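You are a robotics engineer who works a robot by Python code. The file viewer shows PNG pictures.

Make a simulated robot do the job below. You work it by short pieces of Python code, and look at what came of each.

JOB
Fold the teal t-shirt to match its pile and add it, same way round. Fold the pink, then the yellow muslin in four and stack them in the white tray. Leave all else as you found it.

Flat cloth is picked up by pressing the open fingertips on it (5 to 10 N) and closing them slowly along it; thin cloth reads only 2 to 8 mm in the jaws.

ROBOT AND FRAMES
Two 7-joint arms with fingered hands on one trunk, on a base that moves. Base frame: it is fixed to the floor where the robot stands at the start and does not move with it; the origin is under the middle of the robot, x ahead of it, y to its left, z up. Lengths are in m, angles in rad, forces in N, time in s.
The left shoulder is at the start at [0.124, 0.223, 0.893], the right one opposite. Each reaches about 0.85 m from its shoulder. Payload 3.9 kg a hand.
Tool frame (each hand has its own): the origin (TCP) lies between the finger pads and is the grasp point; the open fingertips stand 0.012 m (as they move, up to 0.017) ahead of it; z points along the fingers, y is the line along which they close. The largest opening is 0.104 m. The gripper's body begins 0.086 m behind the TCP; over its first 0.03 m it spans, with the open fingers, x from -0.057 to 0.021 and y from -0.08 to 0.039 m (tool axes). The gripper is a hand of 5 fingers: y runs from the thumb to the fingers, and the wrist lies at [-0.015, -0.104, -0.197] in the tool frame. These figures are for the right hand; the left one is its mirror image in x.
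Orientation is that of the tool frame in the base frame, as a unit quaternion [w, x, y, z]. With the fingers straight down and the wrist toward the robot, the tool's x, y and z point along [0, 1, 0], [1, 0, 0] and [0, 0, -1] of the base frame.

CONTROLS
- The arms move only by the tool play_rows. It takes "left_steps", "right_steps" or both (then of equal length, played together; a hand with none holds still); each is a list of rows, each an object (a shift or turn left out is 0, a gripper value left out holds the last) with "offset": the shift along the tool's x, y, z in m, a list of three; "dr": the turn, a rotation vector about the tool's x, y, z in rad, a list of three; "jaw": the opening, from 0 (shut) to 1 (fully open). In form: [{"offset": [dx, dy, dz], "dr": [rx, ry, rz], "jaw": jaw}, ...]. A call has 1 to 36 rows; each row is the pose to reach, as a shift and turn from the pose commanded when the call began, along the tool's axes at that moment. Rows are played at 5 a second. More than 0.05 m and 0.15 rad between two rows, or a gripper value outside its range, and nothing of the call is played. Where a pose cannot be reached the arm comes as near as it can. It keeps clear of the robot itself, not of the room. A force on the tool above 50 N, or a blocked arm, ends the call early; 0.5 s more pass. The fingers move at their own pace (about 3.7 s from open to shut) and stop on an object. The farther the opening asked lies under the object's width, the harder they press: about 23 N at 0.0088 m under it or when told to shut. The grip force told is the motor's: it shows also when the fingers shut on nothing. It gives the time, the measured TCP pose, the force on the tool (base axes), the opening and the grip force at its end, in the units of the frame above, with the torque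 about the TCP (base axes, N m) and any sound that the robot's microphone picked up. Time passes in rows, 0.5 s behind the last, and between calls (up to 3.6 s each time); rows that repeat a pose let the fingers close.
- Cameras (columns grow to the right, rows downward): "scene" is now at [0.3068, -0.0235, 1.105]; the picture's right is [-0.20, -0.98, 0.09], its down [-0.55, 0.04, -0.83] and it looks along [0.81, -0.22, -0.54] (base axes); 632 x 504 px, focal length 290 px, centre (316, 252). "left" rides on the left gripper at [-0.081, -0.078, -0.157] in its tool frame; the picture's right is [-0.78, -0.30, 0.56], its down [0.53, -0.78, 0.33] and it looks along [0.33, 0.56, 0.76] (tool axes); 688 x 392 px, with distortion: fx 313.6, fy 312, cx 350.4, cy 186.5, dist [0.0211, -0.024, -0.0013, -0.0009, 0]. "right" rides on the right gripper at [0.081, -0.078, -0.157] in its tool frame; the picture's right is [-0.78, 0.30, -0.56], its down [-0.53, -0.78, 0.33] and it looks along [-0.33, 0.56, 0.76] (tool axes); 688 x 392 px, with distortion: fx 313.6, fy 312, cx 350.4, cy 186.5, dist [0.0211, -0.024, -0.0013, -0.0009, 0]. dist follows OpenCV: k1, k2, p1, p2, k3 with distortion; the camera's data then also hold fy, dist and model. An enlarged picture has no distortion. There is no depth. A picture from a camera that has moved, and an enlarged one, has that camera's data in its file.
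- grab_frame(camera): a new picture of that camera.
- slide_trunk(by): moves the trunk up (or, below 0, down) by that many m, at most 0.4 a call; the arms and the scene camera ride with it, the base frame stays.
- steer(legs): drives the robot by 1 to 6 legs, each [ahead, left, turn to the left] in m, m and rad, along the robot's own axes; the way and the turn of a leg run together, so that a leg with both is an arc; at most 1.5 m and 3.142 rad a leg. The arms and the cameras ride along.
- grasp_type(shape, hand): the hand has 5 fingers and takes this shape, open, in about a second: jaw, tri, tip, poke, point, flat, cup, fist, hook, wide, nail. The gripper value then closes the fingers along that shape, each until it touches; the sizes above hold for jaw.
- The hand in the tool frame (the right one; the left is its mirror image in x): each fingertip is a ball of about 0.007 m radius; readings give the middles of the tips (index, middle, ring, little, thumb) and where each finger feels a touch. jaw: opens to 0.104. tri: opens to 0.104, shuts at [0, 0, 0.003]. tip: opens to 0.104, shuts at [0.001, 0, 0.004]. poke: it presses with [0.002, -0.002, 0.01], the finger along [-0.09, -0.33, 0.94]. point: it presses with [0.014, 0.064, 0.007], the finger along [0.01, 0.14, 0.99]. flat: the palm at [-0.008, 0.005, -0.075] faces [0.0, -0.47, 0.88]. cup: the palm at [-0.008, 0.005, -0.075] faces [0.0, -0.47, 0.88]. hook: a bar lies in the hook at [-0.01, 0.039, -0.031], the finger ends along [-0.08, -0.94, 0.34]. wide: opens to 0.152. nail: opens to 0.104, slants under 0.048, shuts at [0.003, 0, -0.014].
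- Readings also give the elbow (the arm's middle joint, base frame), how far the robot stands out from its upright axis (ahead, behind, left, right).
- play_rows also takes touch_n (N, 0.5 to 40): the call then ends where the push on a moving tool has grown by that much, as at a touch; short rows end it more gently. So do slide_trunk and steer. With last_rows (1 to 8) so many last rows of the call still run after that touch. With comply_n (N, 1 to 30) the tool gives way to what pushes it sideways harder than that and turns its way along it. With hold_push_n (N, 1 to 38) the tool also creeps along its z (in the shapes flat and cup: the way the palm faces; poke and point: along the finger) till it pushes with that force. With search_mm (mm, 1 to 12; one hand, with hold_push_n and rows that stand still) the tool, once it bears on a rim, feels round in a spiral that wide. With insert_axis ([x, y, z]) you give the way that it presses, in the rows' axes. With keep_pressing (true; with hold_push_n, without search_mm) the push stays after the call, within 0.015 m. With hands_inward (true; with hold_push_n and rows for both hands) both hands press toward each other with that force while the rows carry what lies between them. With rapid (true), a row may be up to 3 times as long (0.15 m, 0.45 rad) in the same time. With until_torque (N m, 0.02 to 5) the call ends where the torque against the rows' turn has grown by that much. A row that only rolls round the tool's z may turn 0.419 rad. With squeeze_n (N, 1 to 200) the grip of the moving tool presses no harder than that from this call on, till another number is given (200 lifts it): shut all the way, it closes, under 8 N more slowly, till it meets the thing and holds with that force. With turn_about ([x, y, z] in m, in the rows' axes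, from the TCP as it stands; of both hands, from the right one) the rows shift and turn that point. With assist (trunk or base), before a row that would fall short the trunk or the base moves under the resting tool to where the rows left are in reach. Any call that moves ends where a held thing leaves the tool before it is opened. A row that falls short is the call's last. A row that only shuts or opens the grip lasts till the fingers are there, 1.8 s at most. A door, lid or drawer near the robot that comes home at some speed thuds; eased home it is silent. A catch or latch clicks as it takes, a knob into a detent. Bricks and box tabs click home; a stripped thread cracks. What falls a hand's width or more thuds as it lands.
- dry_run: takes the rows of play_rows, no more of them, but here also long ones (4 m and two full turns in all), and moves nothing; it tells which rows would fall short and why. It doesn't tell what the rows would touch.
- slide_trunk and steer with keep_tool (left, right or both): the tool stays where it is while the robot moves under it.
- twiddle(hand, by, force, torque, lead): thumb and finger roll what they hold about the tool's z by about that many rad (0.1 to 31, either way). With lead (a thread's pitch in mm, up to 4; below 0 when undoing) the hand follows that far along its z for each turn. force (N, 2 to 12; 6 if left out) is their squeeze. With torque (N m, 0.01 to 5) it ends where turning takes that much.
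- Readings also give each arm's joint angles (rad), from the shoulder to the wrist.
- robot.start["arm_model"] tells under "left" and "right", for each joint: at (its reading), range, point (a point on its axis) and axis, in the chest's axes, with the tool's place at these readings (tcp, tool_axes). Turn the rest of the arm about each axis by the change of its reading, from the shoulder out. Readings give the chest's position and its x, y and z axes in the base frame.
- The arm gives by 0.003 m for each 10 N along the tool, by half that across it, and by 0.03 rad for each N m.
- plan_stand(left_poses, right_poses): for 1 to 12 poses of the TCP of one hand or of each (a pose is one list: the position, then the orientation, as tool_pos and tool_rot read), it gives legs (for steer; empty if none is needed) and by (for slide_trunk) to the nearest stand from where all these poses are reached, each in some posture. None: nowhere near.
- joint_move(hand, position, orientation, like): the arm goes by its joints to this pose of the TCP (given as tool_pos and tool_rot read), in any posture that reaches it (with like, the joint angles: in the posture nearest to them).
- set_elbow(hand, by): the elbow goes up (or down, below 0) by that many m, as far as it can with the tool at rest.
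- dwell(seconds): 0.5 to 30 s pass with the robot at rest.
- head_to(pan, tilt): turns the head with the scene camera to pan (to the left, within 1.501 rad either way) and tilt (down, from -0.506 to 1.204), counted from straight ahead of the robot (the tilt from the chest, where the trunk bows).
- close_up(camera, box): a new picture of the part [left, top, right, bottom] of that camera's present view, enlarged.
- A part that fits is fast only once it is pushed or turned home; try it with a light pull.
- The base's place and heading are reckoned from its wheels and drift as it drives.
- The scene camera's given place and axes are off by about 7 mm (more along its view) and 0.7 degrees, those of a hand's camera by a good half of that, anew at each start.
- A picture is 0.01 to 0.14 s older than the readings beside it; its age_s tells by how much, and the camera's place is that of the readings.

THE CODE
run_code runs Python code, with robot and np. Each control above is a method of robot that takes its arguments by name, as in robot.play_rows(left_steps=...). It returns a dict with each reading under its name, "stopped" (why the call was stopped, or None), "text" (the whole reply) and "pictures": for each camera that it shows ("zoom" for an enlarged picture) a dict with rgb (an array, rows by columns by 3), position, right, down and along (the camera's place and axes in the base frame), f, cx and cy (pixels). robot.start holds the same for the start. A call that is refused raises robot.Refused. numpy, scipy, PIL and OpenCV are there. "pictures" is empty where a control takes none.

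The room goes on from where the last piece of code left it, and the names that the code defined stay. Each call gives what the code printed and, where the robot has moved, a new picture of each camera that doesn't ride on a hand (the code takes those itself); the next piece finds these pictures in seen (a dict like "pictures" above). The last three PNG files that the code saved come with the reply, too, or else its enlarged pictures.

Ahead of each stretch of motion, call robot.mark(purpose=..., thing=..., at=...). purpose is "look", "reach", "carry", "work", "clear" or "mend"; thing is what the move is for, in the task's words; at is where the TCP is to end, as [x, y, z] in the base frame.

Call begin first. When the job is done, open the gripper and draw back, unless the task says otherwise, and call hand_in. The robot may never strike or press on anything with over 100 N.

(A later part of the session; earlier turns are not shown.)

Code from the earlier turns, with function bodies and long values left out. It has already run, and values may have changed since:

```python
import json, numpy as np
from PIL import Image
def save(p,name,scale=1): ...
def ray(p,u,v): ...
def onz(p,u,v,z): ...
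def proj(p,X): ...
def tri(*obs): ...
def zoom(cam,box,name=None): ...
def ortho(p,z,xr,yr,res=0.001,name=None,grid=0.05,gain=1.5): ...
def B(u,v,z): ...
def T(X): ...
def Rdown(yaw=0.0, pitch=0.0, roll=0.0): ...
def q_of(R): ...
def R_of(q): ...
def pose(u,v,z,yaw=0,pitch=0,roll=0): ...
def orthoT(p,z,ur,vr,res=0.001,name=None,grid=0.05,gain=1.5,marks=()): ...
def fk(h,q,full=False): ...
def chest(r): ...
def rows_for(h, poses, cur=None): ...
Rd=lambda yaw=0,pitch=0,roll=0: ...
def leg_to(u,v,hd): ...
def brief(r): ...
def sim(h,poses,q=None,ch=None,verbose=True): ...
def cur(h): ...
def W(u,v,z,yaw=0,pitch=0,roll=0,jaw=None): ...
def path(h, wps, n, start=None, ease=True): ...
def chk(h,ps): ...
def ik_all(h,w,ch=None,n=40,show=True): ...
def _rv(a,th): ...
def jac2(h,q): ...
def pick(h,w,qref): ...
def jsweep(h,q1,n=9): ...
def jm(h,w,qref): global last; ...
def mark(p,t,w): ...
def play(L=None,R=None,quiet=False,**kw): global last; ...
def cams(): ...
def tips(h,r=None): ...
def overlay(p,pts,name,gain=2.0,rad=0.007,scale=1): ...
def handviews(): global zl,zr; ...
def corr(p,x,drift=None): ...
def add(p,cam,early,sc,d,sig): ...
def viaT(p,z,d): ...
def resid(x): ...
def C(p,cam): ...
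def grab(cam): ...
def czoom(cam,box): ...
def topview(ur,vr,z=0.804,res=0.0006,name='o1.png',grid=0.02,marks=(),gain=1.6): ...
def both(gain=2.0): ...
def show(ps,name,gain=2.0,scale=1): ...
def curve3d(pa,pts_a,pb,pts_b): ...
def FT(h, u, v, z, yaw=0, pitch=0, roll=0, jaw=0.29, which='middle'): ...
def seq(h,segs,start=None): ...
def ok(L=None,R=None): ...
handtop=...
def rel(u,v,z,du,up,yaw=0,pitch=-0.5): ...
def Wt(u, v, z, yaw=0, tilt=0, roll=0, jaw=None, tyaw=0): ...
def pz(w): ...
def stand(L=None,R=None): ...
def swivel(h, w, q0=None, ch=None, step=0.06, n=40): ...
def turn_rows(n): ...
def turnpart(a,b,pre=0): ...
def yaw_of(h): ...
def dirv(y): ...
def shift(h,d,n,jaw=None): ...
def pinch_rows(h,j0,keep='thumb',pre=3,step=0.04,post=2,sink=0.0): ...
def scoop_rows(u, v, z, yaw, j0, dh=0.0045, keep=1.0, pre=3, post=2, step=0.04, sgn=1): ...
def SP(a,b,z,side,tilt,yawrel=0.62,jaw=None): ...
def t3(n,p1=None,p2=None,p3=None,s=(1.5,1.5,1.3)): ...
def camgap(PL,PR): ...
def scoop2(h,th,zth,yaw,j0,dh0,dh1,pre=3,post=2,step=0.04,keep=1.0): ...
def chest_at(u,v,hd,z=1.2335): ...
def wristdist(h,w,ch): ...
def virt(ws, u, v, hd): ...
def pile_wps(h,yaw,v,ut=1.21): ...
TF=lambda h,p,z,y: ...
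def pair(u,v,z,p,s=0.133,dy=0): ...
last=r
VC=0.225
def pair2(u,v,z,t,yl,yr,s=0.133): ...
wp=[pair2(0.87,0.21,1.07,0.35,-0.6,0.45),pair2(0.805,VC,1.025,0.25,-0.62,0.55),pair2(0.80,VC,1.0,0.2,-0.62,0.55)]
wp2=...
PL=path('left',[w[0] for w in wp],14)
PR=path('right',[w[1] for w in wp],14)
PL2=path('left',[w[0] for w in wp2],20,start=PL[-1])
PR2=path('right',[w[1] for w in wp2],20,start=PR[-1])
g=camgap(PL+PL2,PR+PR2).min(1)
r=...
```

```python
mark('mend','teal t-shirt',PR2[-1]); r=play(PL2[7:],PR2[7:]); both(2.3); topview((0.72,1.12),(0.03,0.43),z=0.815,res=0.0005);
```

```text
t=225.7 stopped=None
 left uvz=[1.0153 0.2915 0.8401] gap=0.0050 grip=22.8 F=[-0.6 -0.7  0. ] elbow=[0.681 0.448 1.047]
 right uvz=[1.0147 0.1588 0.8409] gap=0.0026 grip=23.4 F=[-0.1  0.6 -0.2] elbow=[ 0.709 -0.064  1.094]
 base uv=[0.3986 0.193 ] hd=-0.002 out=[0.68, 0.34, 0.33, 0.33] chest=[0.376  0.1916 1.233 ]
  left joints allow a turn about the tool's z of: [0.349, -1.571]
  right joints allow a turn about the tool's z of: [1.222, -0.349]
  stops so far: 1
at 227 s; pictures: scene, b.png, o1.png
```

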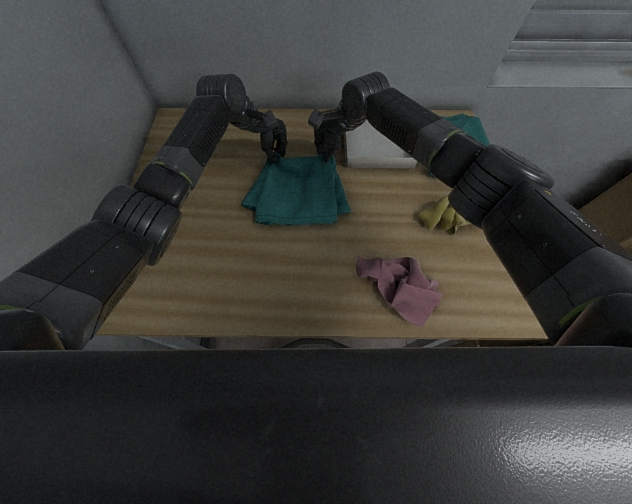

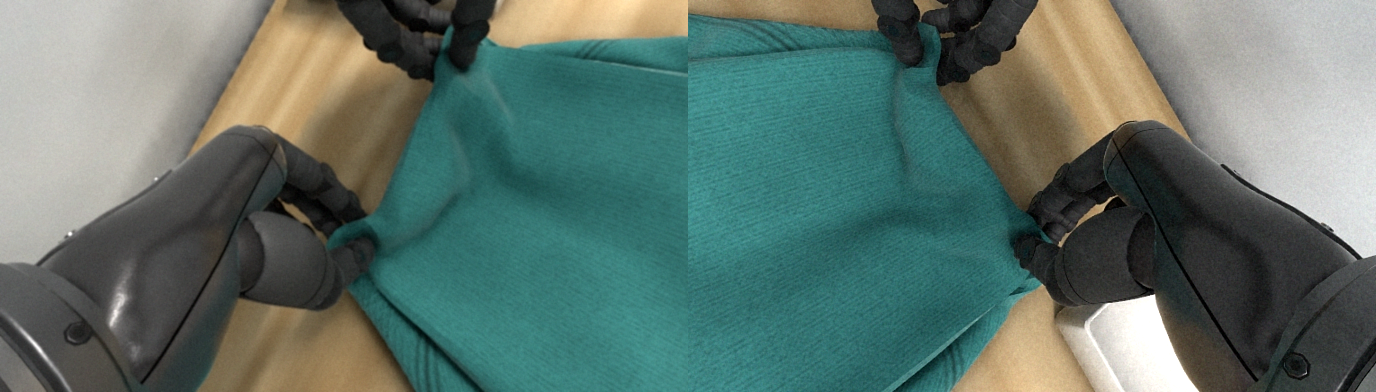

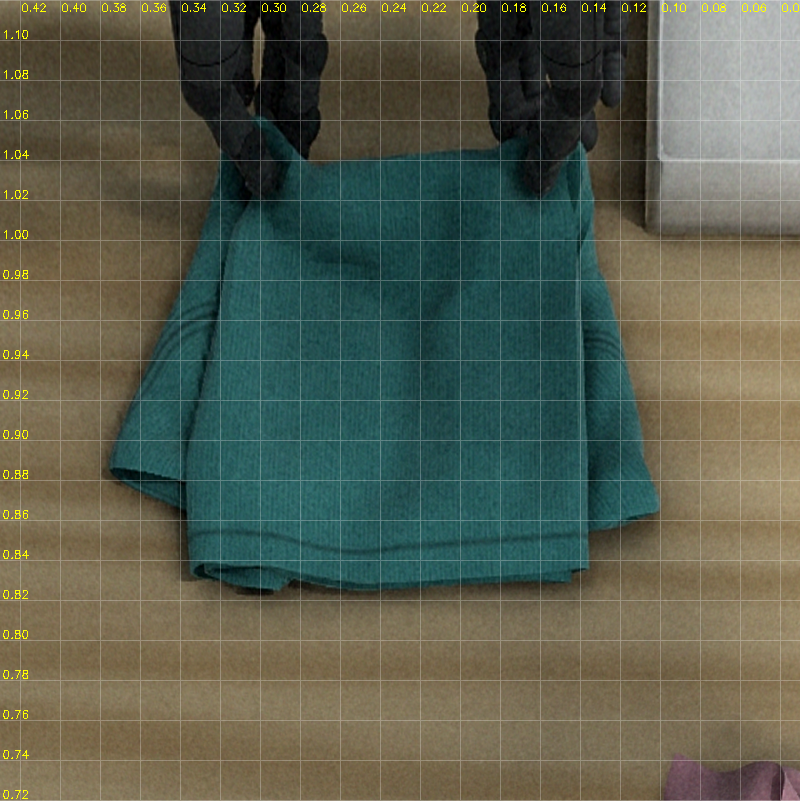

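```python
def both2(u,vl,vr,z,t,j,yl=-0.62,yr=0.55): return Wt(u,vl,z,yaw=yl,tilt=t,jaw=j),Wt(u,vr,z,yaw=yr,tilt=t,jaw=j)
a=[both2(1.015+d,0.2915,0.159,z,-0.18,j) for d,z,j in((0,0.837,0.08),(0.001,0.836,0.14),(0.002,0.836,0.2),(0.003,0.838,0.26),(0.004,0.845,0.3))]
PL=[w[0] for w in a]; PR=[w[1] for w in a]
b=[both2(1.012,0.292,0.16,0.875,-0.1,0.3),both2(0.97,0.295,0.165,0.875,0,0.3),both2(0.94,0.297,0.168,0.84,0,0.3)]
PL+=path('left',[w[0] for w in b],10,start=PL[-1]); PR+=path('right',[w[1] for w in b],10,start=PR[-1])
print(camgap(PL,PR).min(1))
if ok(PL,PR):
    mark('mend','teal t-shirt',PR[-1]); play(PL,PR,quiet=True)
    c=[both2(0.94,0.297,0.168,z,0,0.3) for z in(0.833,0.828,0.824,0.821,0.819,0.817)]
    play([w[0] for w in c],[w[1] for w in c],touch_n=2)
    PL=[(*cur('left'),None)]*2+shift('left',(-0.11,0.03,0),12); PR=[(*cur('right'),None)]*2+shift('right',(-0.11,0.03,0),12)
    o=sim('left',PL)
    if ok(PL,PR):
        mark('mend','teal t-shirt',PR[-1]); play(PL,PR,hold_push_n=2.5); both(2.3); topview((0.62,1.02),(0.03,0.45),z=0.815,res=0.0005)
```

```text
[0.081 0.129]
t=235.8 stopped=stopped in row 6 (left hand): the force on the tool changed by as much as was asked; the commanded pose now lies on the row's line, as far along as the tool got
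 left uvz=[0.9399 0.2965 0.8227] gap=0.0328 grip=0.1 F=[-0.2  0.   1.8] elbow=[0.595 0.505 0.976]
 right uvz=[0.9402 0.168  0.822 ] gap=0.0324 grip=0.0 F=[-0.7 -0.4  1.4] elbow=[ 0.669 -0.135  1.055]
 base uv=[0.3986 0.193 ] hd=-0.002 out=[0.61, 0.34, 0.39, 0.4] chest=[0.3747 0.1916 1.2335]
  left joints allow a turn about the tool's z of: [1.396, -1.92]
  right joints allow a turn about the tool's z of: [1.92, -1.396]
  stops so far: 1
  stopped in row 6 (left hand): the force on the tool changed by as much as was asked; the commanded pose now lies on the row's line, as far along as the tool got
left maxerr 0.0002 elbow max v 0.564 min z 0.956 wrist max v 0.400 end elbow [0.507 0.564 0.956] q [ 0.28  0.5  -0.52  1.88  0.59 -1.19  0.01]
t=239.3 stopped=None
 left uvz=[0.8293 0.3273 0.8206] gap=0.0244 grip=1.7 F=[ 0.8 -0.1  2.7] elbow=[0.505 0.564 0.957]
 right uvz=[0.8297 0.1978 0.8207] gap=0.0308 grip=0.1 F=[ 1.3 -0.2  2.7] elbow=[ 0.634 -0.151  1.021]
 base uv=[0.3986 0.193 ] hd=-0.002 out=[0.5, 0.34, 0.45, 0.41] chest=[0.3733 0.192  1.2335]
  left joints allow a turn about the tool's z of: [3.316, -1.571]
  right joints allow a turn about the tool's z of: [1.396, -3.316]
  stops so far: 1
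at 239 s; pictures: scene, b.png, o1.png
```

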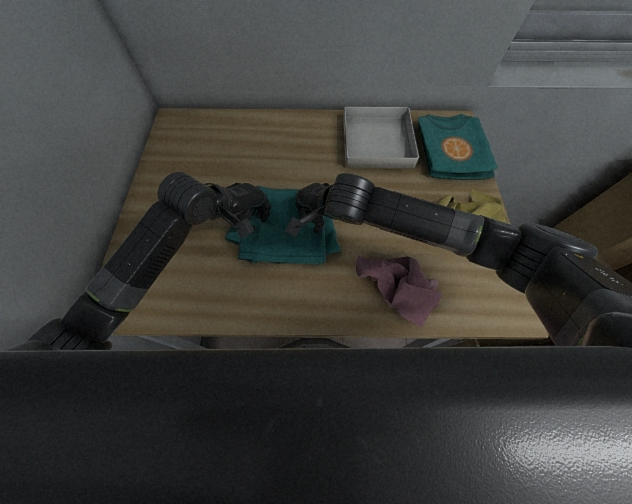

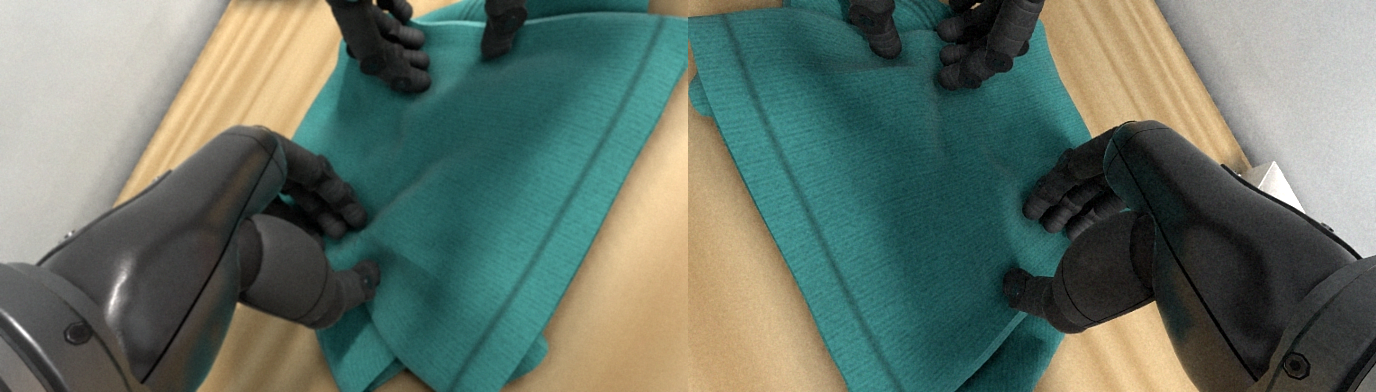

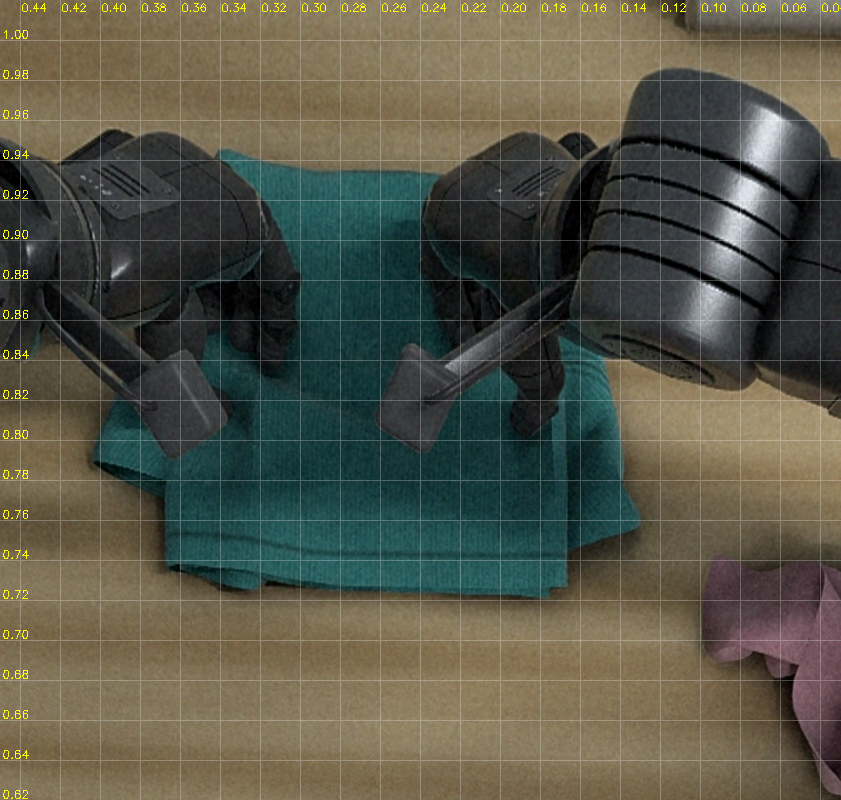

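```python
YL,YR=-0.7,0.7; j0=0.29; ph0=np.arcsin(0.006/(0.015+0.104*j0))
tl=np.array([0.7275,0.372]); tr=np.array([0.7165,0.161])
pl,Rl=cur('left'); pr,Rr=cur('right')
PL=path('left',[(pl+B(-0.003,0,0.035),Rl,j0),TF('left',tl+[0.02,-0.005],0.86,YL),TF('left',tl,0.84,YL)],12)
PR=path('right',[(pr+B(-0.003,0,0.035),Rr,j0),TF('right',tr+[0.02,0.005],0.86,YR),TF('right',tr,0.84,YR)],12)
SL=scoop2('left',tl,0.809,YL,j0,0.006,0.0045,keep=0.8); SR=scoop2('right',tr,0.809,YR,j0,0.006,0.0045,keep=0.8)
o=sim('left',PL+SL); sim('right',PR+SR); print(ok(PL+SL,PR+SR))
```

```text
left maxerr 0.0002 elbow max v 0.628 min z 0.957 wrist max v 0.458 end elbow [0.394 0.621 0.977] q [-0.13  0.7  -0.38  2.1   0.68 -0.76 -0.14]
right maxerr 0.0002 elbow max v -0.151 min z 1.003 wrist max v 0.130 end elbow [ 0.553 -0.215  1.003] q [ 0.54  0.66 -1.34  2.08  0.04 -0.88  0.86]
True
at 239 s; pictures: scene
```

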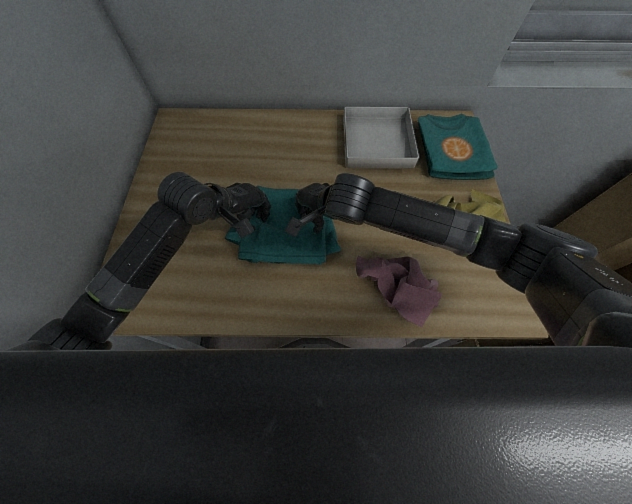

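```python
robot.mark(purpose='mend',thing='teal t-shirt',at=last['left_tool_pos'])
r=robot.set_elbow(hand='left',by=-0.028); last=r; brief(r)
pl,Rl=cur('left'); pr,Rr=cur('right')
PL=path('left',[(pl+B(-0.003,0,0.035),Rl,j0),TF('left',tl+[0.02,-0.005],0.86,YL),TF('left',tl,0.84,YL)],12)
PR=path('right',[(pr+B(-0.003,0,0.035),Rr,j0),TF('right',tr+[0.02,0.005],0.86,YR),TF('right',tr,0.84,YR)],12)
o=sim('left',PL+SL)
if max(a[1][1] for a in o)<0.58 and ok(PL+SL,PR+SR):
    mark('mend','teal t-shirt',PL[-1]); play(PL,PR)
    Image.fromarray(np.hstack([handtop('left',z=0.81)[:530],handtop('right',z=0.81)[:530]])).save('h.png'); both(2.3)
```

```text
t=240.4 stopped=None
 left uvz=[0.8292 0.3271 0.8206] gap=0.0244 grip=0.6 F=[0.5 0.2 2.3] elbow=[0.487 0.515 0.93 ]
 right uvz=[0.8292 0.198  0.8202] gap=0.0322 grip=5.6 F=[ 0.  -0.6  2.1] elbow=[ 0.634 -0.151  1.021]
 base uv=[0.3986 0.193 ] hd=-0.002 out=[0.49, 0.34, 0.39, 0.41] chest=[0.3733 0.1918 1.2335]
  stops so far: 1
left maxerr 0.0002 elbow max v 0.567 min z 0.930 wrist max v 0.458 end elbow [0.367 0.56  0.941] q [-0.21  0.47 -0.17  2.1   0.73 -0.93 -0.4 ]
t=244.3 stopped=None
 left uvz=[0.7453 0.3572 0.8449] gap=0.0308 grip=0.0 F=[-0.1  0.2  0.1] elbow=[0.39  0.565 0.943]
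 right uvz=[0.7351 0.1761 0.8459] gap=0.0294 grip=0.1 F=[-0.2 -0.5  0. ] elbow=[ 0.58  -0.214  1.017]
 base uv=[0.3986 0.193 ] hd=-0.002 out=[0.41, 0.34, 0.44, 0.47] chest=[0.3726 0.1918 1.2332]
  left joints allow a turn about the tool's z of: [4.363, -0.873]
  right joints allow a turn about the tool's z of: [1.571, -4.363]
  stops so far: 1
at 244 s; pictures: scene, h.png, b.png
```

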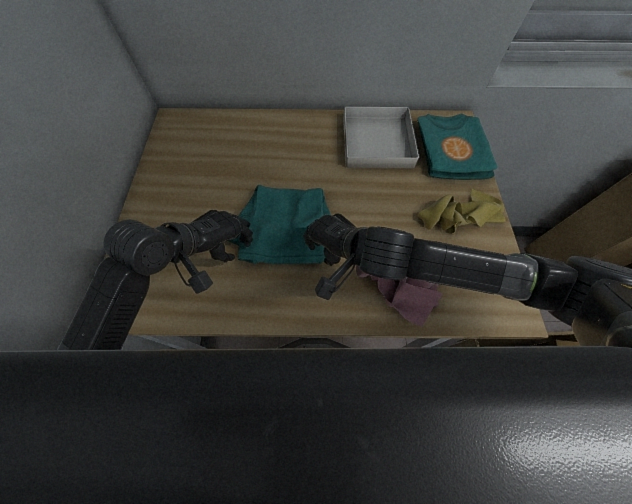

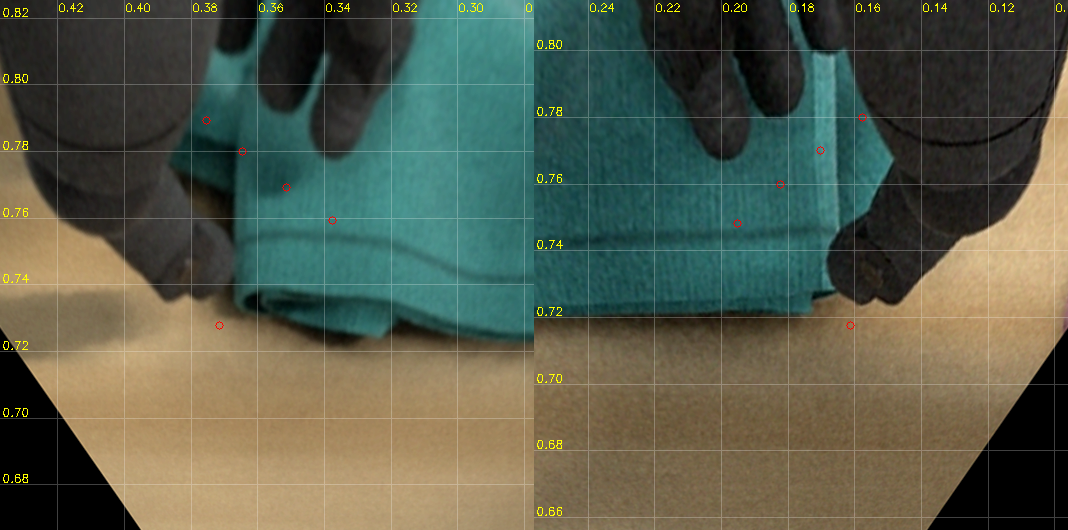

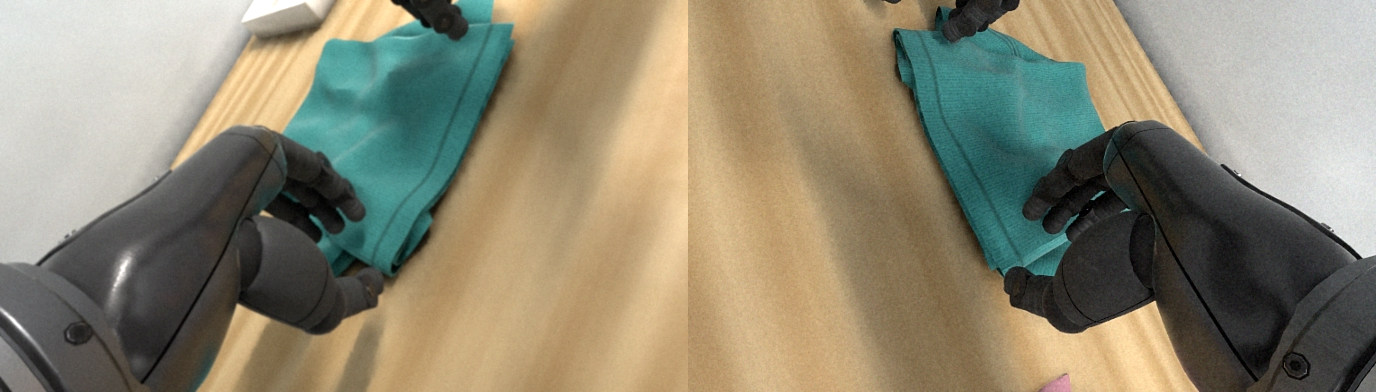

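```python
def scoop_both(tl,tr,YL,YR,j0,dh0,dh1,keep,thing,push=6,zz=(0.829,0.821,0.815,0.811,0.808,0.805)):
    ph=np.arcsin(dh0/(0.015+0.104*j0))
    PL=[FT('left',*tl,z,yaw=YL,pitch=ph,jaw=j0,which='thumb') for z in zz] if tl is not None else None
    PR=[FT('right',*tr,z,yaw=YR,pitch=ph,jaw=j0,which='thumb') for z in zz] if tr is not None else None
    mark('reach',thing,(PL or PR)[-2]); play(PL,PR,touch_n=3.5,quiet=True)
    SL=SR=None
    if PL: a=T(tips('left'))[4]; SL=scoop2('left',a[:2],a[2],YL,j0,dh0,dh1,keep=keep); print('thumb',a)
    if PR: b=T(tips('right'))[4]; SR=scoop2('right',b[:2],b[2],YR,j0,dh0,dh1,keep=keep); print('thumb',b)
    mark('work',thing,(SL or SR)[-1]); return play(SL,SR,hold_push_n=push)
r=scoop_both(np.array([0.7265,0.3725]),np.array([0.7175,0.162]),YL,YR,0.29,0.009,0.006,0.5,'teal t-shirt')
PL=shift('left',(0.006,0,0.05),6); PR=shift('right',(0.006,0,0.05),6)
mark('mend','teal t-shirt',PL[-1]); play(PL,PR); both(2.3)
```

```text
thumb [0.7269 0.3729 0.8105]
thumb [0.7171 0.1629 0.8103]
t=249.2 stopped=None
 left uvz=[0.7487 0.3526 0.8118] gap=0.0066 grip=22.5 F=[-2.4 -0.1  7.2] elbow=[0.349 0.564 0.949]
 right uvz=[0.7391 0.1812 0.8141] gap=0.0068 grip=23.0 F=[ 0.5 -0.8  6.7] elbow=[ 0.534 -0.222  0.996]
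 base uv=[0.3986 0.193 ] hd=-0.002 out=[0.4, 0.34, 0.44, 0.48] chest=[0.3706 0.1917 1.234 ]
  left_mean force: [-0.83, 1.25, 5.47]
  right_mean force: [-0.32, -0.25, 5.98]
  left joints allow a turn about the tool's z of: [4.712, -0.698]
  right joints allow a turn about the tool's z of: [1.571, -5.411]
  stops so far: 1
t=251.8 stopped=None
 left uvz=[0.756  0.3531 0.8584] gap=0.0012 grip=22.9 F=[-0.2 -0.   0. ] elbow=[0.365 0.571 0.95 ]
 right uvz=[0.7452 0.1812 0.8602] gap=0.0032 grip=23.7 F=[-0.2 -0.1 -0.3] elbow=[ 0.552 -0.227  1.01 ]
 base uv=[0.3986 0.193 ] hd=-0.002 out=[0.4, 0.34, 0.45, 0.49] chest=[0.3722 0.1918 1.234 ]
  left joints allow a turn about the tool's z of: [4.712, -0.873]
  right joints allow a turn about the tool's z of: [1.745, -1.222]
  stops so far: 1
at 252 s; pictures: scene, b.png
```

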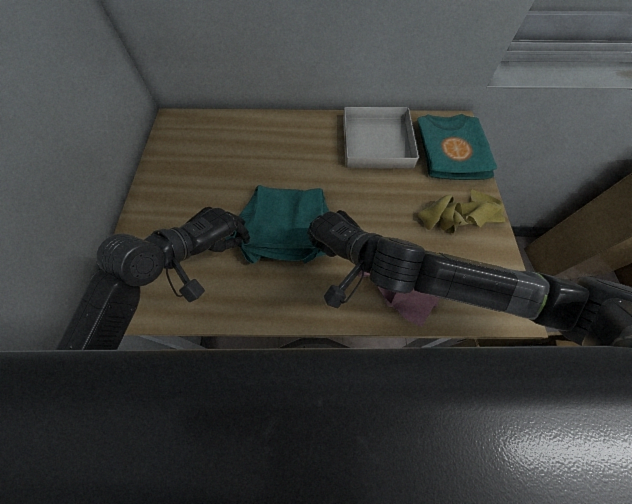

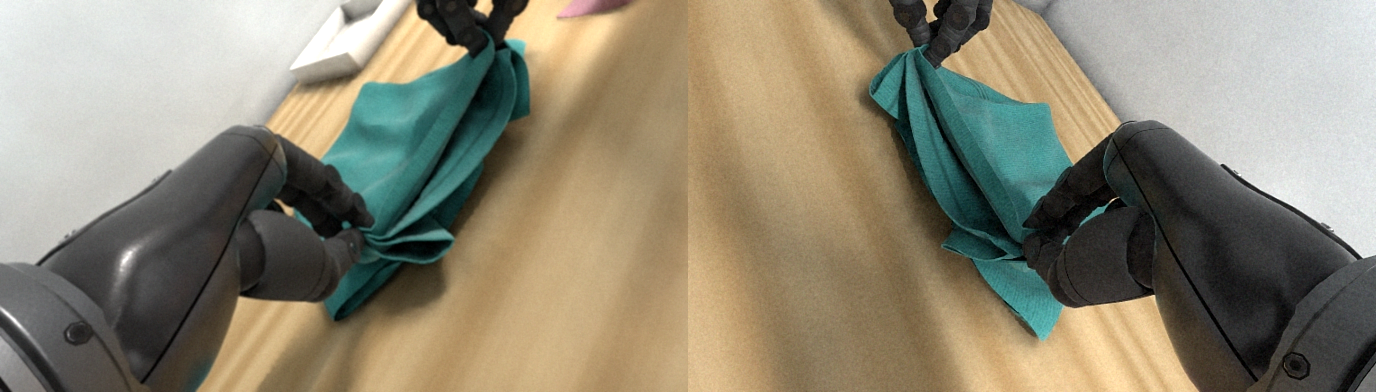

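```python
def hem(u,z,t,yl=-0.7,yr=0.7,j=None): return Wt(u+0.004,0.351,z,yaw=yl,tilt=t,jaw=j),Wt(u-0.004,0.181,z,yaw=yr,tilt=t,jaw=j)
wp=[hem(0.785,0.91,0.25),hem(0.83,0.948,0.2),hem(0.885,0.965,0.15)]
PL=path('left',[w[0] for w in wp],11); PR=path('right',[w[1] for w in wp],11)
o=sim('left',PL)
if max(a[1][1] for a in o)<0.59 and ok(PL,PR):
    mark('mend','teal t-shirt',PR[-1]); r=play(PL,PR,quiet=True)
    if r['stopped'] is None:
        r=robot.steer(legs=[[0.085,0,0]]); last=r
    brief(r); both(2.3); topview((0.62,1.1),(0.03,0.48),z=0.81,res=0.0005)
```

```text
left maxerr 0.0003 elbow max v 0.569 min z 0.939 wrist max v 0.464 end elbow [0.568 0.536 0.972] q [ 0.49  0.39 -0.27  1.94  0.69 -1.49 -0.22]
t=257.1 stopped=None
 left uvz=[0.9723 0.3508 0.9648] gap=0.0012 grip=22.9 F=[-0.4  0.2  0.1] elbow=[0.651 0.537 0.972]
 right uvz=[0.9641 0.1816 0.9652] gap=0.0032 grip=23.4 F=[0. 0. 0.] elbow=[ 0.752 -0.17   1.081]
 base uv=[0.4812 0.1908] hd=0.001 out=[0.54, 0.34, 0.42, 0.44] chest=[0.4584 0.1923 1.2343]
  stops so far: 1
at 258 s; pictures: scene, b.png, o1.png
```

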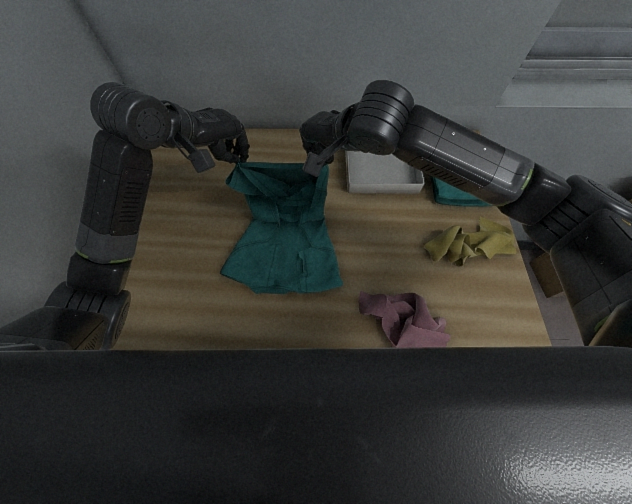

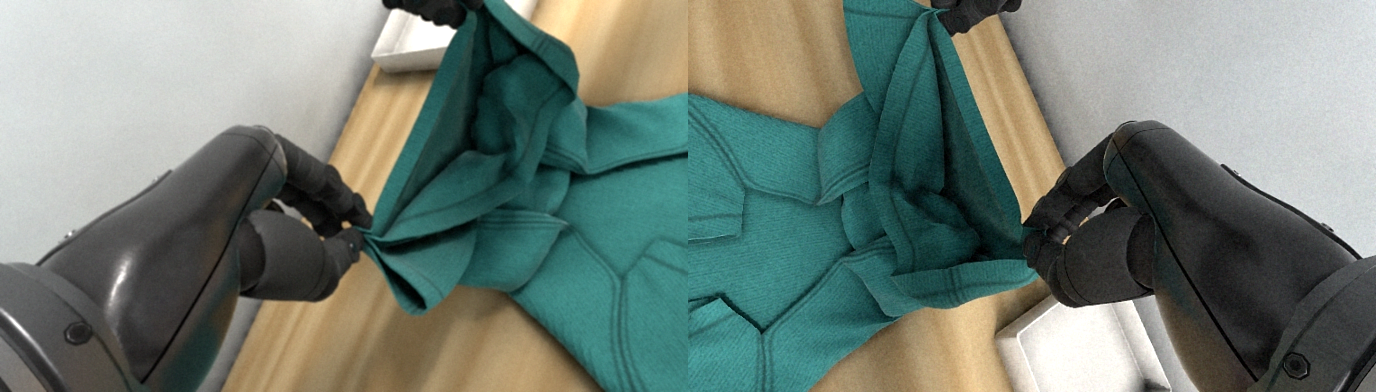

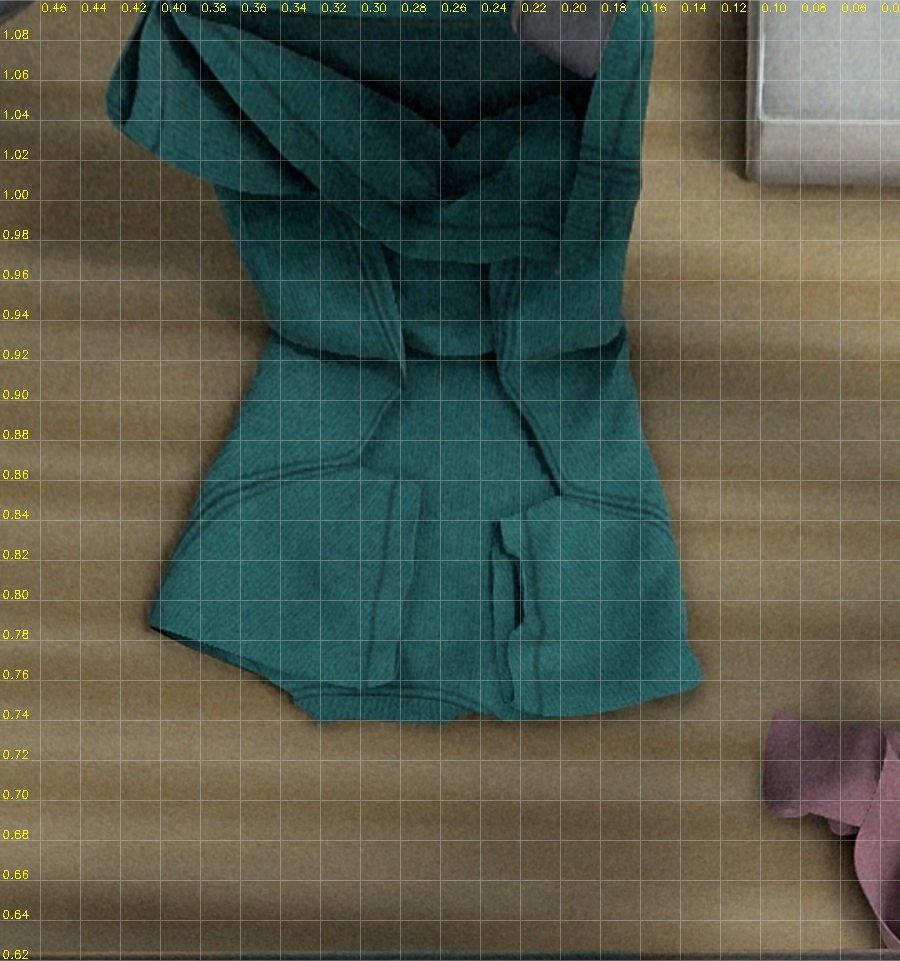

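```python
wp=[hem(1.04,0.935,0.08),hem(1.09,0.885,0.0),hem(1.118,0.84,-0.02),hem(1.13,0.826,-0.02)]
PL=path('left',[w[0] for w in wp],14); PR=path('right',[w[1] for w in wp],14)
sim('right',PR)
if not ok(PL,PR):
    wp=[hem(1.04,0.935,0.12,yr=0.55),hem(1.09,0.885,0.1,yr=0.45),hem(1.118,0.84,0.1,yr=0.4),hem(1.13,0.826,0.1,yr=0.4)]
    PL=path('left',[w[0] for w in wp],14); PR=path('right',[w[1] for w in wp],14)
if ok(PL,PR):
    mark('mend','teal t-shirt',PR[-1]); r=play(PL,PR); both(2.3); topview((0.7,1.2),(0.03,0.48),z=0.81,res=0.0005)
```

```text
right maxerr 0.0003 elbow max v -0.022 min z 1.082 wrist max v 0.102 end elbow [ 0.791 -0.022  1.09 ] q [ 1.1   0.03 -1.11  0.58  1.14 -0.78 -0.3 ]
t=261.9 stopped=None
 left uvz=[1.1346 0.3506 0.8258] gap=0.0012 grip=23.1 F=[-0.3  0.1  0.2] elbow=[0.764 0.455 1.05 ]
 right uvz=[1.1271 0.1813 0.826 ] gap=0.0030 grip=23.5 F=[ 0.1  0.1 -0.3] elbow=[ 0.79  -0.027  1.087]
 base uv=[0.4811 0.1909] hd=0.001 out=[0.71, 0.33, 0.33, 0.3] chest=[0.4597 0.1927 1.2344]
  left joints allow a turn about the tool's z of: [0.175, -1.745]
  right joints allow a turn about the tool's z of: [1.222, -0.175]
  stops so far: 1
at 262 s; pictures: scene, b.png, o1.png
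```

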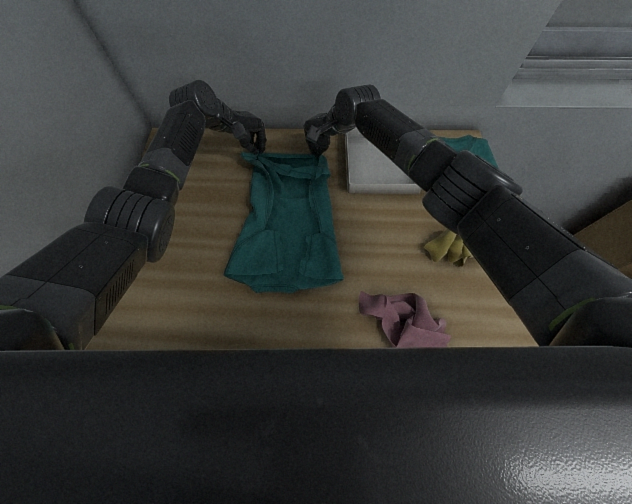

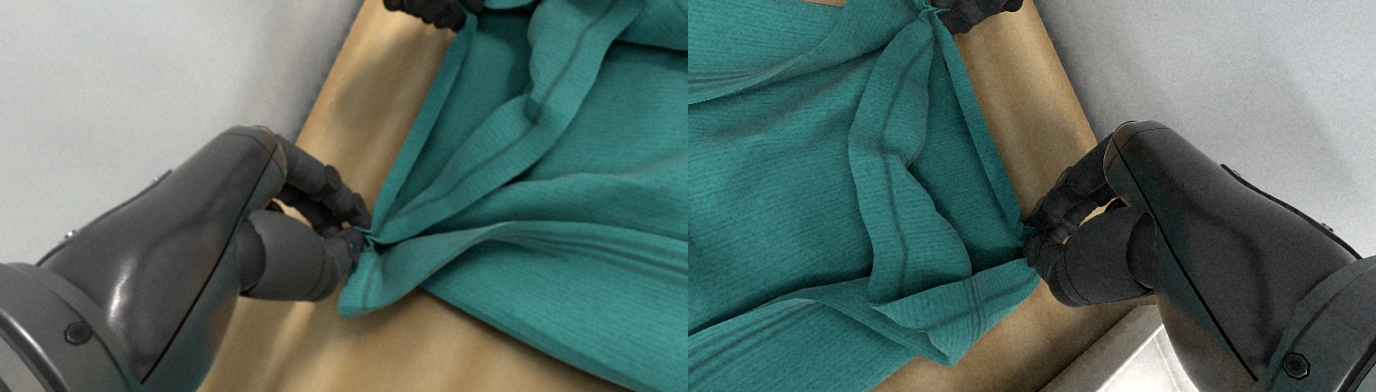

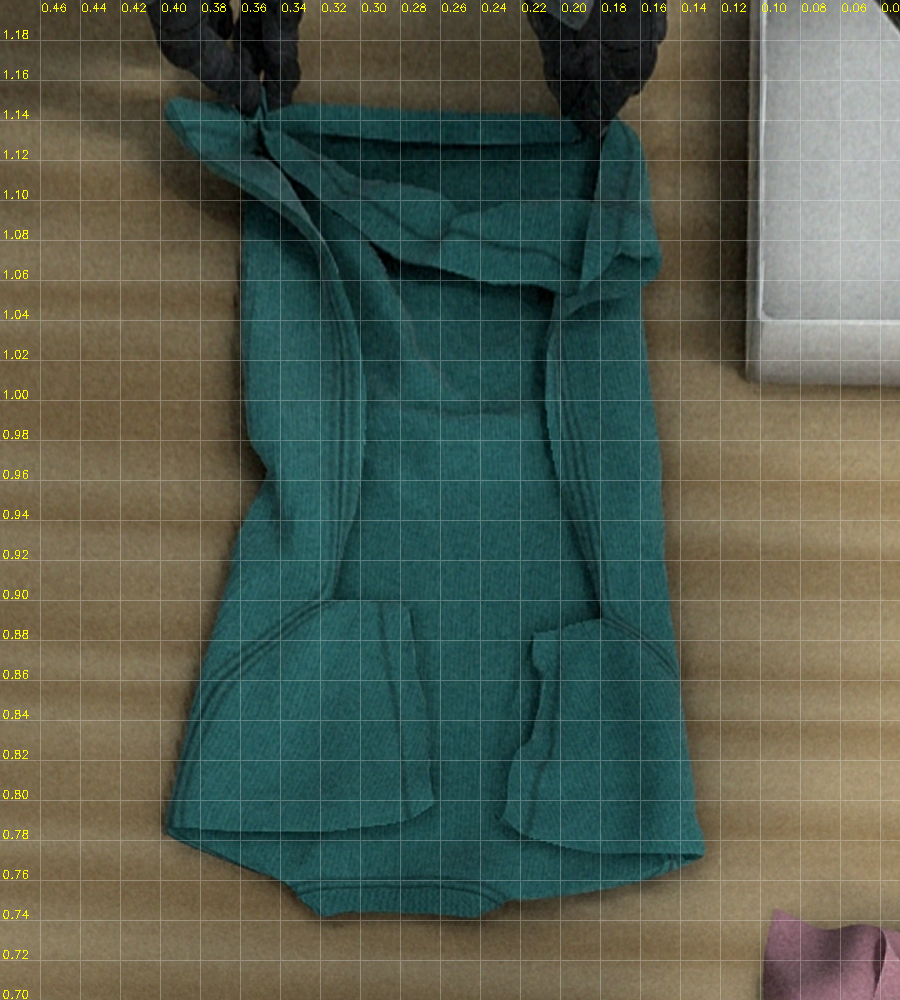

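```python
pl,Rl=cur('left'); pr,Rr=cur('right')
st=((0,0,0.07),(0,0.001,0.13),(0,0.004,0.19),(0,0.01,0.25),(0,0.022,0.3))
PL=[(pl+B(d,0,z),Rl,j) for d,z,j in st]; PR=[(pr+B(d,0,z),Rr,j) for d,z,j in st]
PL+=path('left',[W(1.125,0.37,0.885,yaw=-0.7,pitch=0.05,jaw=0.4),W(1.09,0.42,0.93,yaw=-0.7,pitch=0.1,jaw=0.4)],8,start=PL[-1])
PR+=path('right',[W(1.115,0.17,0.885,yaw=0.7,pitch=0.05,jaw=0.4),W(1.05,0.11,0.93,yaw=0.7,pitch=0.1,jaw=0.4)],8,start=PR[-1])
if ok(PL,PR):
    mark('clear','teal t-shirt',PR[-1]); r=play(PL,PR); both(2.3); zt=topview((0.7,1.22),(0.08,0.48),z=0.81,res=0.0005)
    show([czoom('scene',[225,130,345,215])],'h3.png',2.2,1.5)
```

```text
t=266.1 stopped=None
 left uvz=[1.0899 0.4192 0.9309] gap=0.0396 grip=0.1 F=[-0.   0.1  0. ] elbow=[0.717 0.533 1.023]
 right uvz=[1.0489 0.1097 0.931 ] gap=0.0410 grip=0.1 F=[ 0.1 -0.1 -0.1] elbow=[ 0.743 -0.188  1.086]
 base uv=[0.4811 0.1909] hd=0.001 out=[0.67, 0.33, 0.41, 0.46] chest=[0.4587 0.1922 1.2347]
  left joints allow a turn about the tool's z of: [1.047, -2.793]
  right joints allow a turn about the tool's z of: [1.92, -1.571]
  stops so far: 1
at 266 s; pictures: scene, b.png, o1.png, h3.png
```

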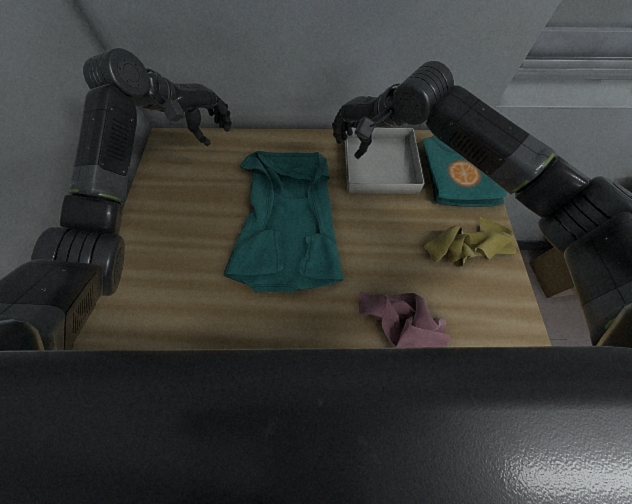

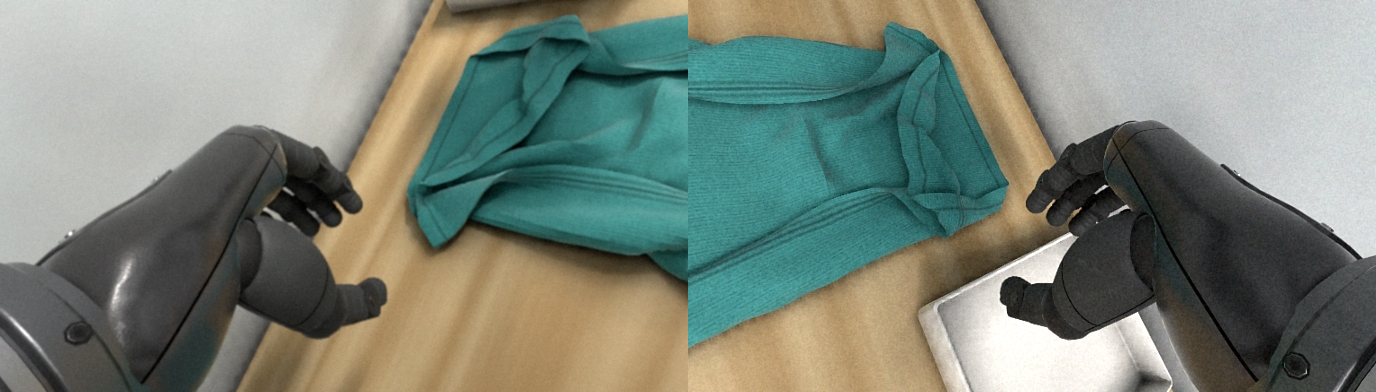

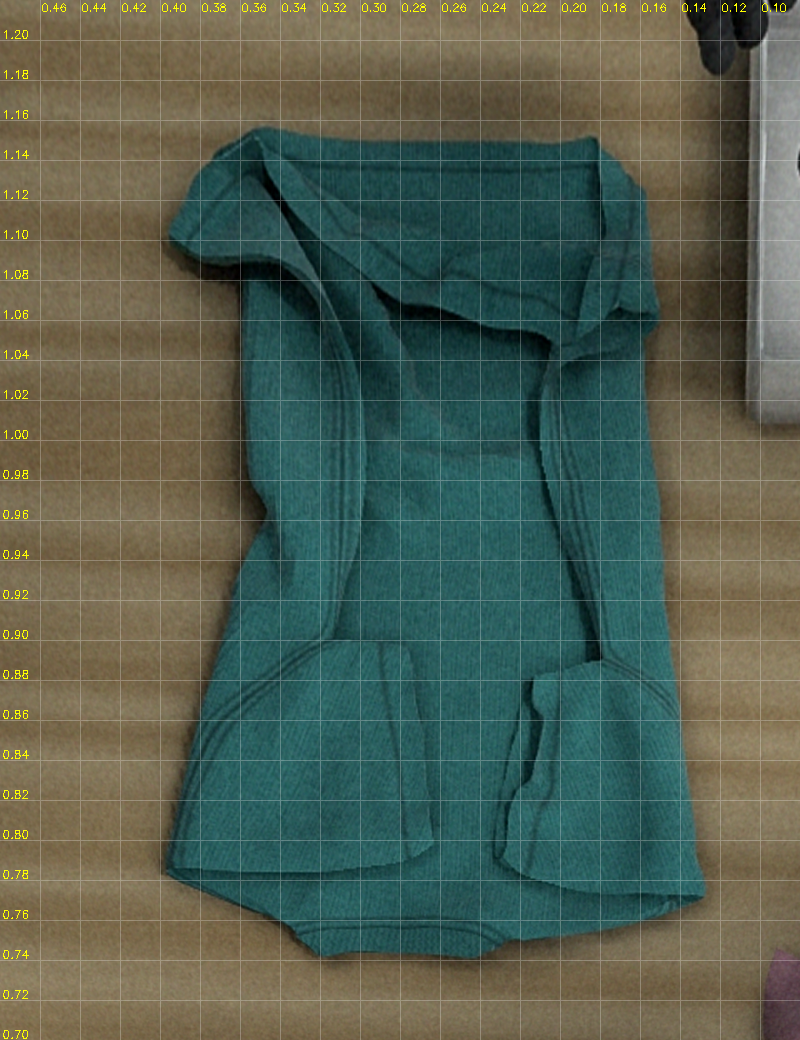

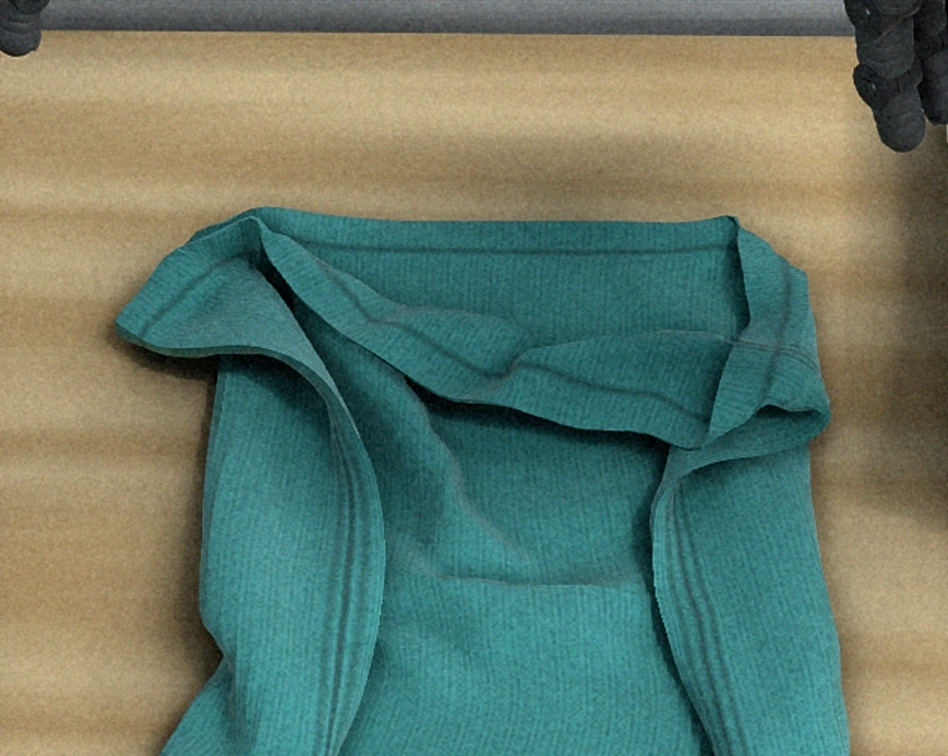

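```python
a1=czoom('left',[380,0,688,270]); a2=czoom('right',[120,0,380,270]); a3=czoom('scene',[225,130,345,215])
Lc=grab('left'); Rc=grab('right')
for n,s_,l_,r_ in [('turn',(703,447),(590,42),(217,188)),('Lcorner',(116,324),(437,250),(200,25)),('cuff outer',(829,410),(577,16),(260,237)),('R grip',(735,217),(470,57),(320,185)),('L grip',(255,218),(415,182),(250,50)),('back mid',(500,378),(520,112),(232,130))]:
    X,e=tri((a3,s_[0]/1.5,s_[1]/1.5),(Lc,*l_),(Rc,*r_)); print(n,T(X),e)
show([a1],'h1.png',2.5,1.5); show([a2],'h2.png',2.5,1.5)
```

```text
turn [1.0348 0.1949 0.8292] [0.0028, 0.0048, 0.0037]
Lcorner [1.0984 0.395  0.8099] [0.0028, 0.0008, 0.0028]
cuff outer [1.0598 0.1493 0.8136] [0.0016, 0.0025, 0.0033]
R grip [1.1544 0.181  0.8055] [0.0007, 0.0013, 0.0019]
L grip [1.1315 0.3462 0.8299] [0.0005, 0.0041, 0.0036]
back mid [1.073  0.2577 0.8181] [0.004, 0.0028, 0.0019]
at 266 s; pictures: h1.png, h2.png
```

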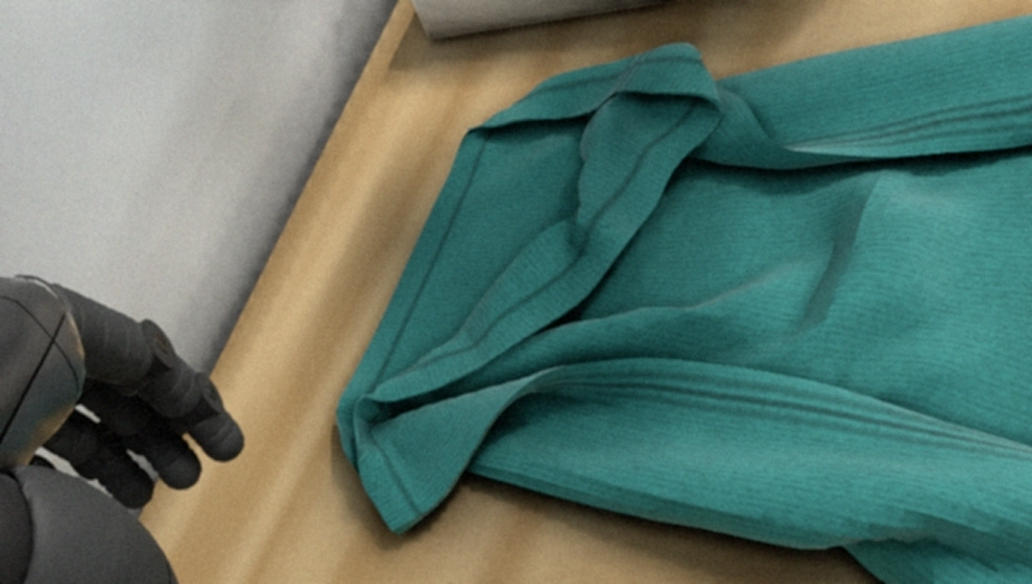

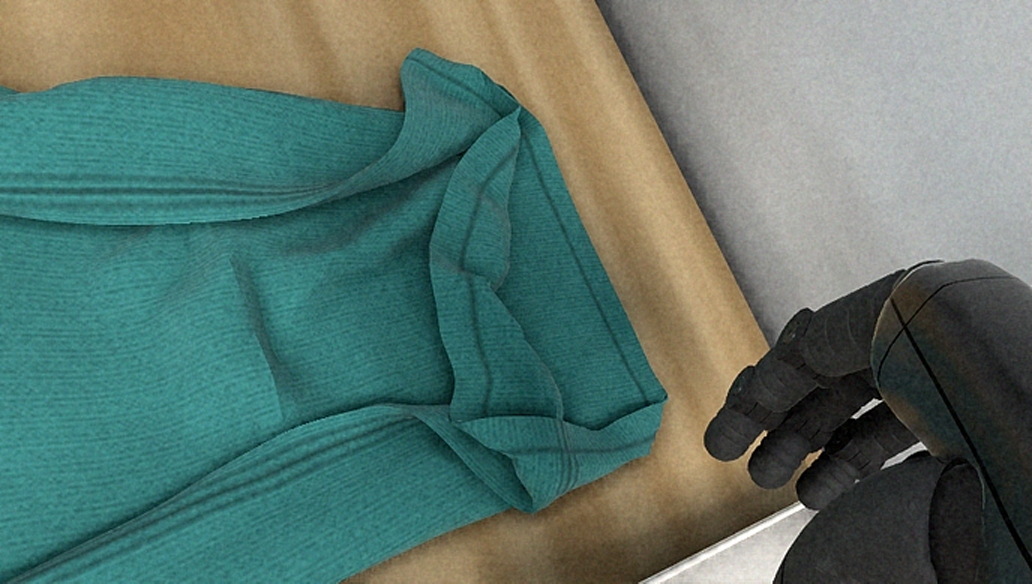

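```python
mark('mend','teal t-shirt',W(1.11,0.11,0.93))
r=robot.steer(legs=[[0.065,-0.005,0]]); last=r
YL,YR=-1.05,1.15; j0=0.33; phl=np.arcsin(0.008/(0.015+0.104*j0))
tl=np.array([1.093,0.405])
wl=FT('left',*tl,0.845,yaw=YL,pitch=phl,jaw=j0,which='thumb'); wr=W(1.097,0.178,0.865,yaw=YR,pitch=0.0,jaw=0.36)
PL=path('left',[wl],9); PR=path('right',[wr],9)
SPL=[W(1.165,0.425,0.865,yaw=-1.45,pitch=0.15),W(1.16,0.28,0.83,yaw=-1.45,pitch=-0.25)]; SPR=[W(1.165,0.11,0.87,yaw=1.15,pitch=0.15),W(1.16,0.24,0.83,yaw=0.5,pitch=-0.1)]
o=sim('left',PL+SPL); sim('right',PR+SPR); print(ok(PL+SPL[:1]*2,PR+SPR),ok(PL+SPL))
if ok(PL,PR):
    mark('mend','teal t-shirt',wr); play(PL,PR)
    Image.fromarray(np.hstack([handtop('left',z=0.81)[:530],handtop('right',z=0.825)[:530]])).save('h.png'); both(2.3)
```

```text
left maxerr 0.0156 elbow max v 0.529 min z 0.992 wrist max v 0.554 end elbow [0.872 0.371 1.138] q [ 1.23 -0.09 -0.6   0.13  0.95 -1.22 -1.4 ]
right maxerr 0.0003 elbow max v 0.006 min z 1.076 wrist max v 0.186 end elbow [0.857 0.006 1.097] q [ 1.13 -0.06 -1.28  0.67  0.91 -0.87  0.27]
left hand would fall short: row 10, 11 (row 10: the arm is stretched; short by 0.011 m and 0.052 rad; the last pose is in reach with the trunk moved by -0.15 m; with assist the robot looks for a place from which the rows are in reach)
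left hand would fall short: row 10, 11 (row 10: the arm is stretched; short by 0.011 m and 0.052 rad; the last pose is in reach with the trunk moved by -0.15 m; with assist the robot looks for a place from which the rows are in reach)
False False
t=270.2 stopped=None
 left uvz=[1.105 0.384 0.852] gap=0.0344 grip=0.2 F=[-0.1  0.4  0. ] elbow=[0.75  0.526 0.993]
 right uvz=[1.0964 0.1783 0.8651] gap=0.0396 grip=0.0 F=[ 0.2 -0.4  0.2] elbow=[ 0.835 -0.12   1.075]
 base uv=[0.5459 0.1885] hd=0.000 out=[0.62, 0.33, 0.41, 0.39] chest=[0.5234 0.1878 1.2347]
  left joints allow a turn about the tool's z of: [1.047, -3.491]
  right joints allow a turn about the tool's z of: [2.618, -0.873]
  stops so far: 1
at 270 s; pictures: scene, h.png, b.png
```

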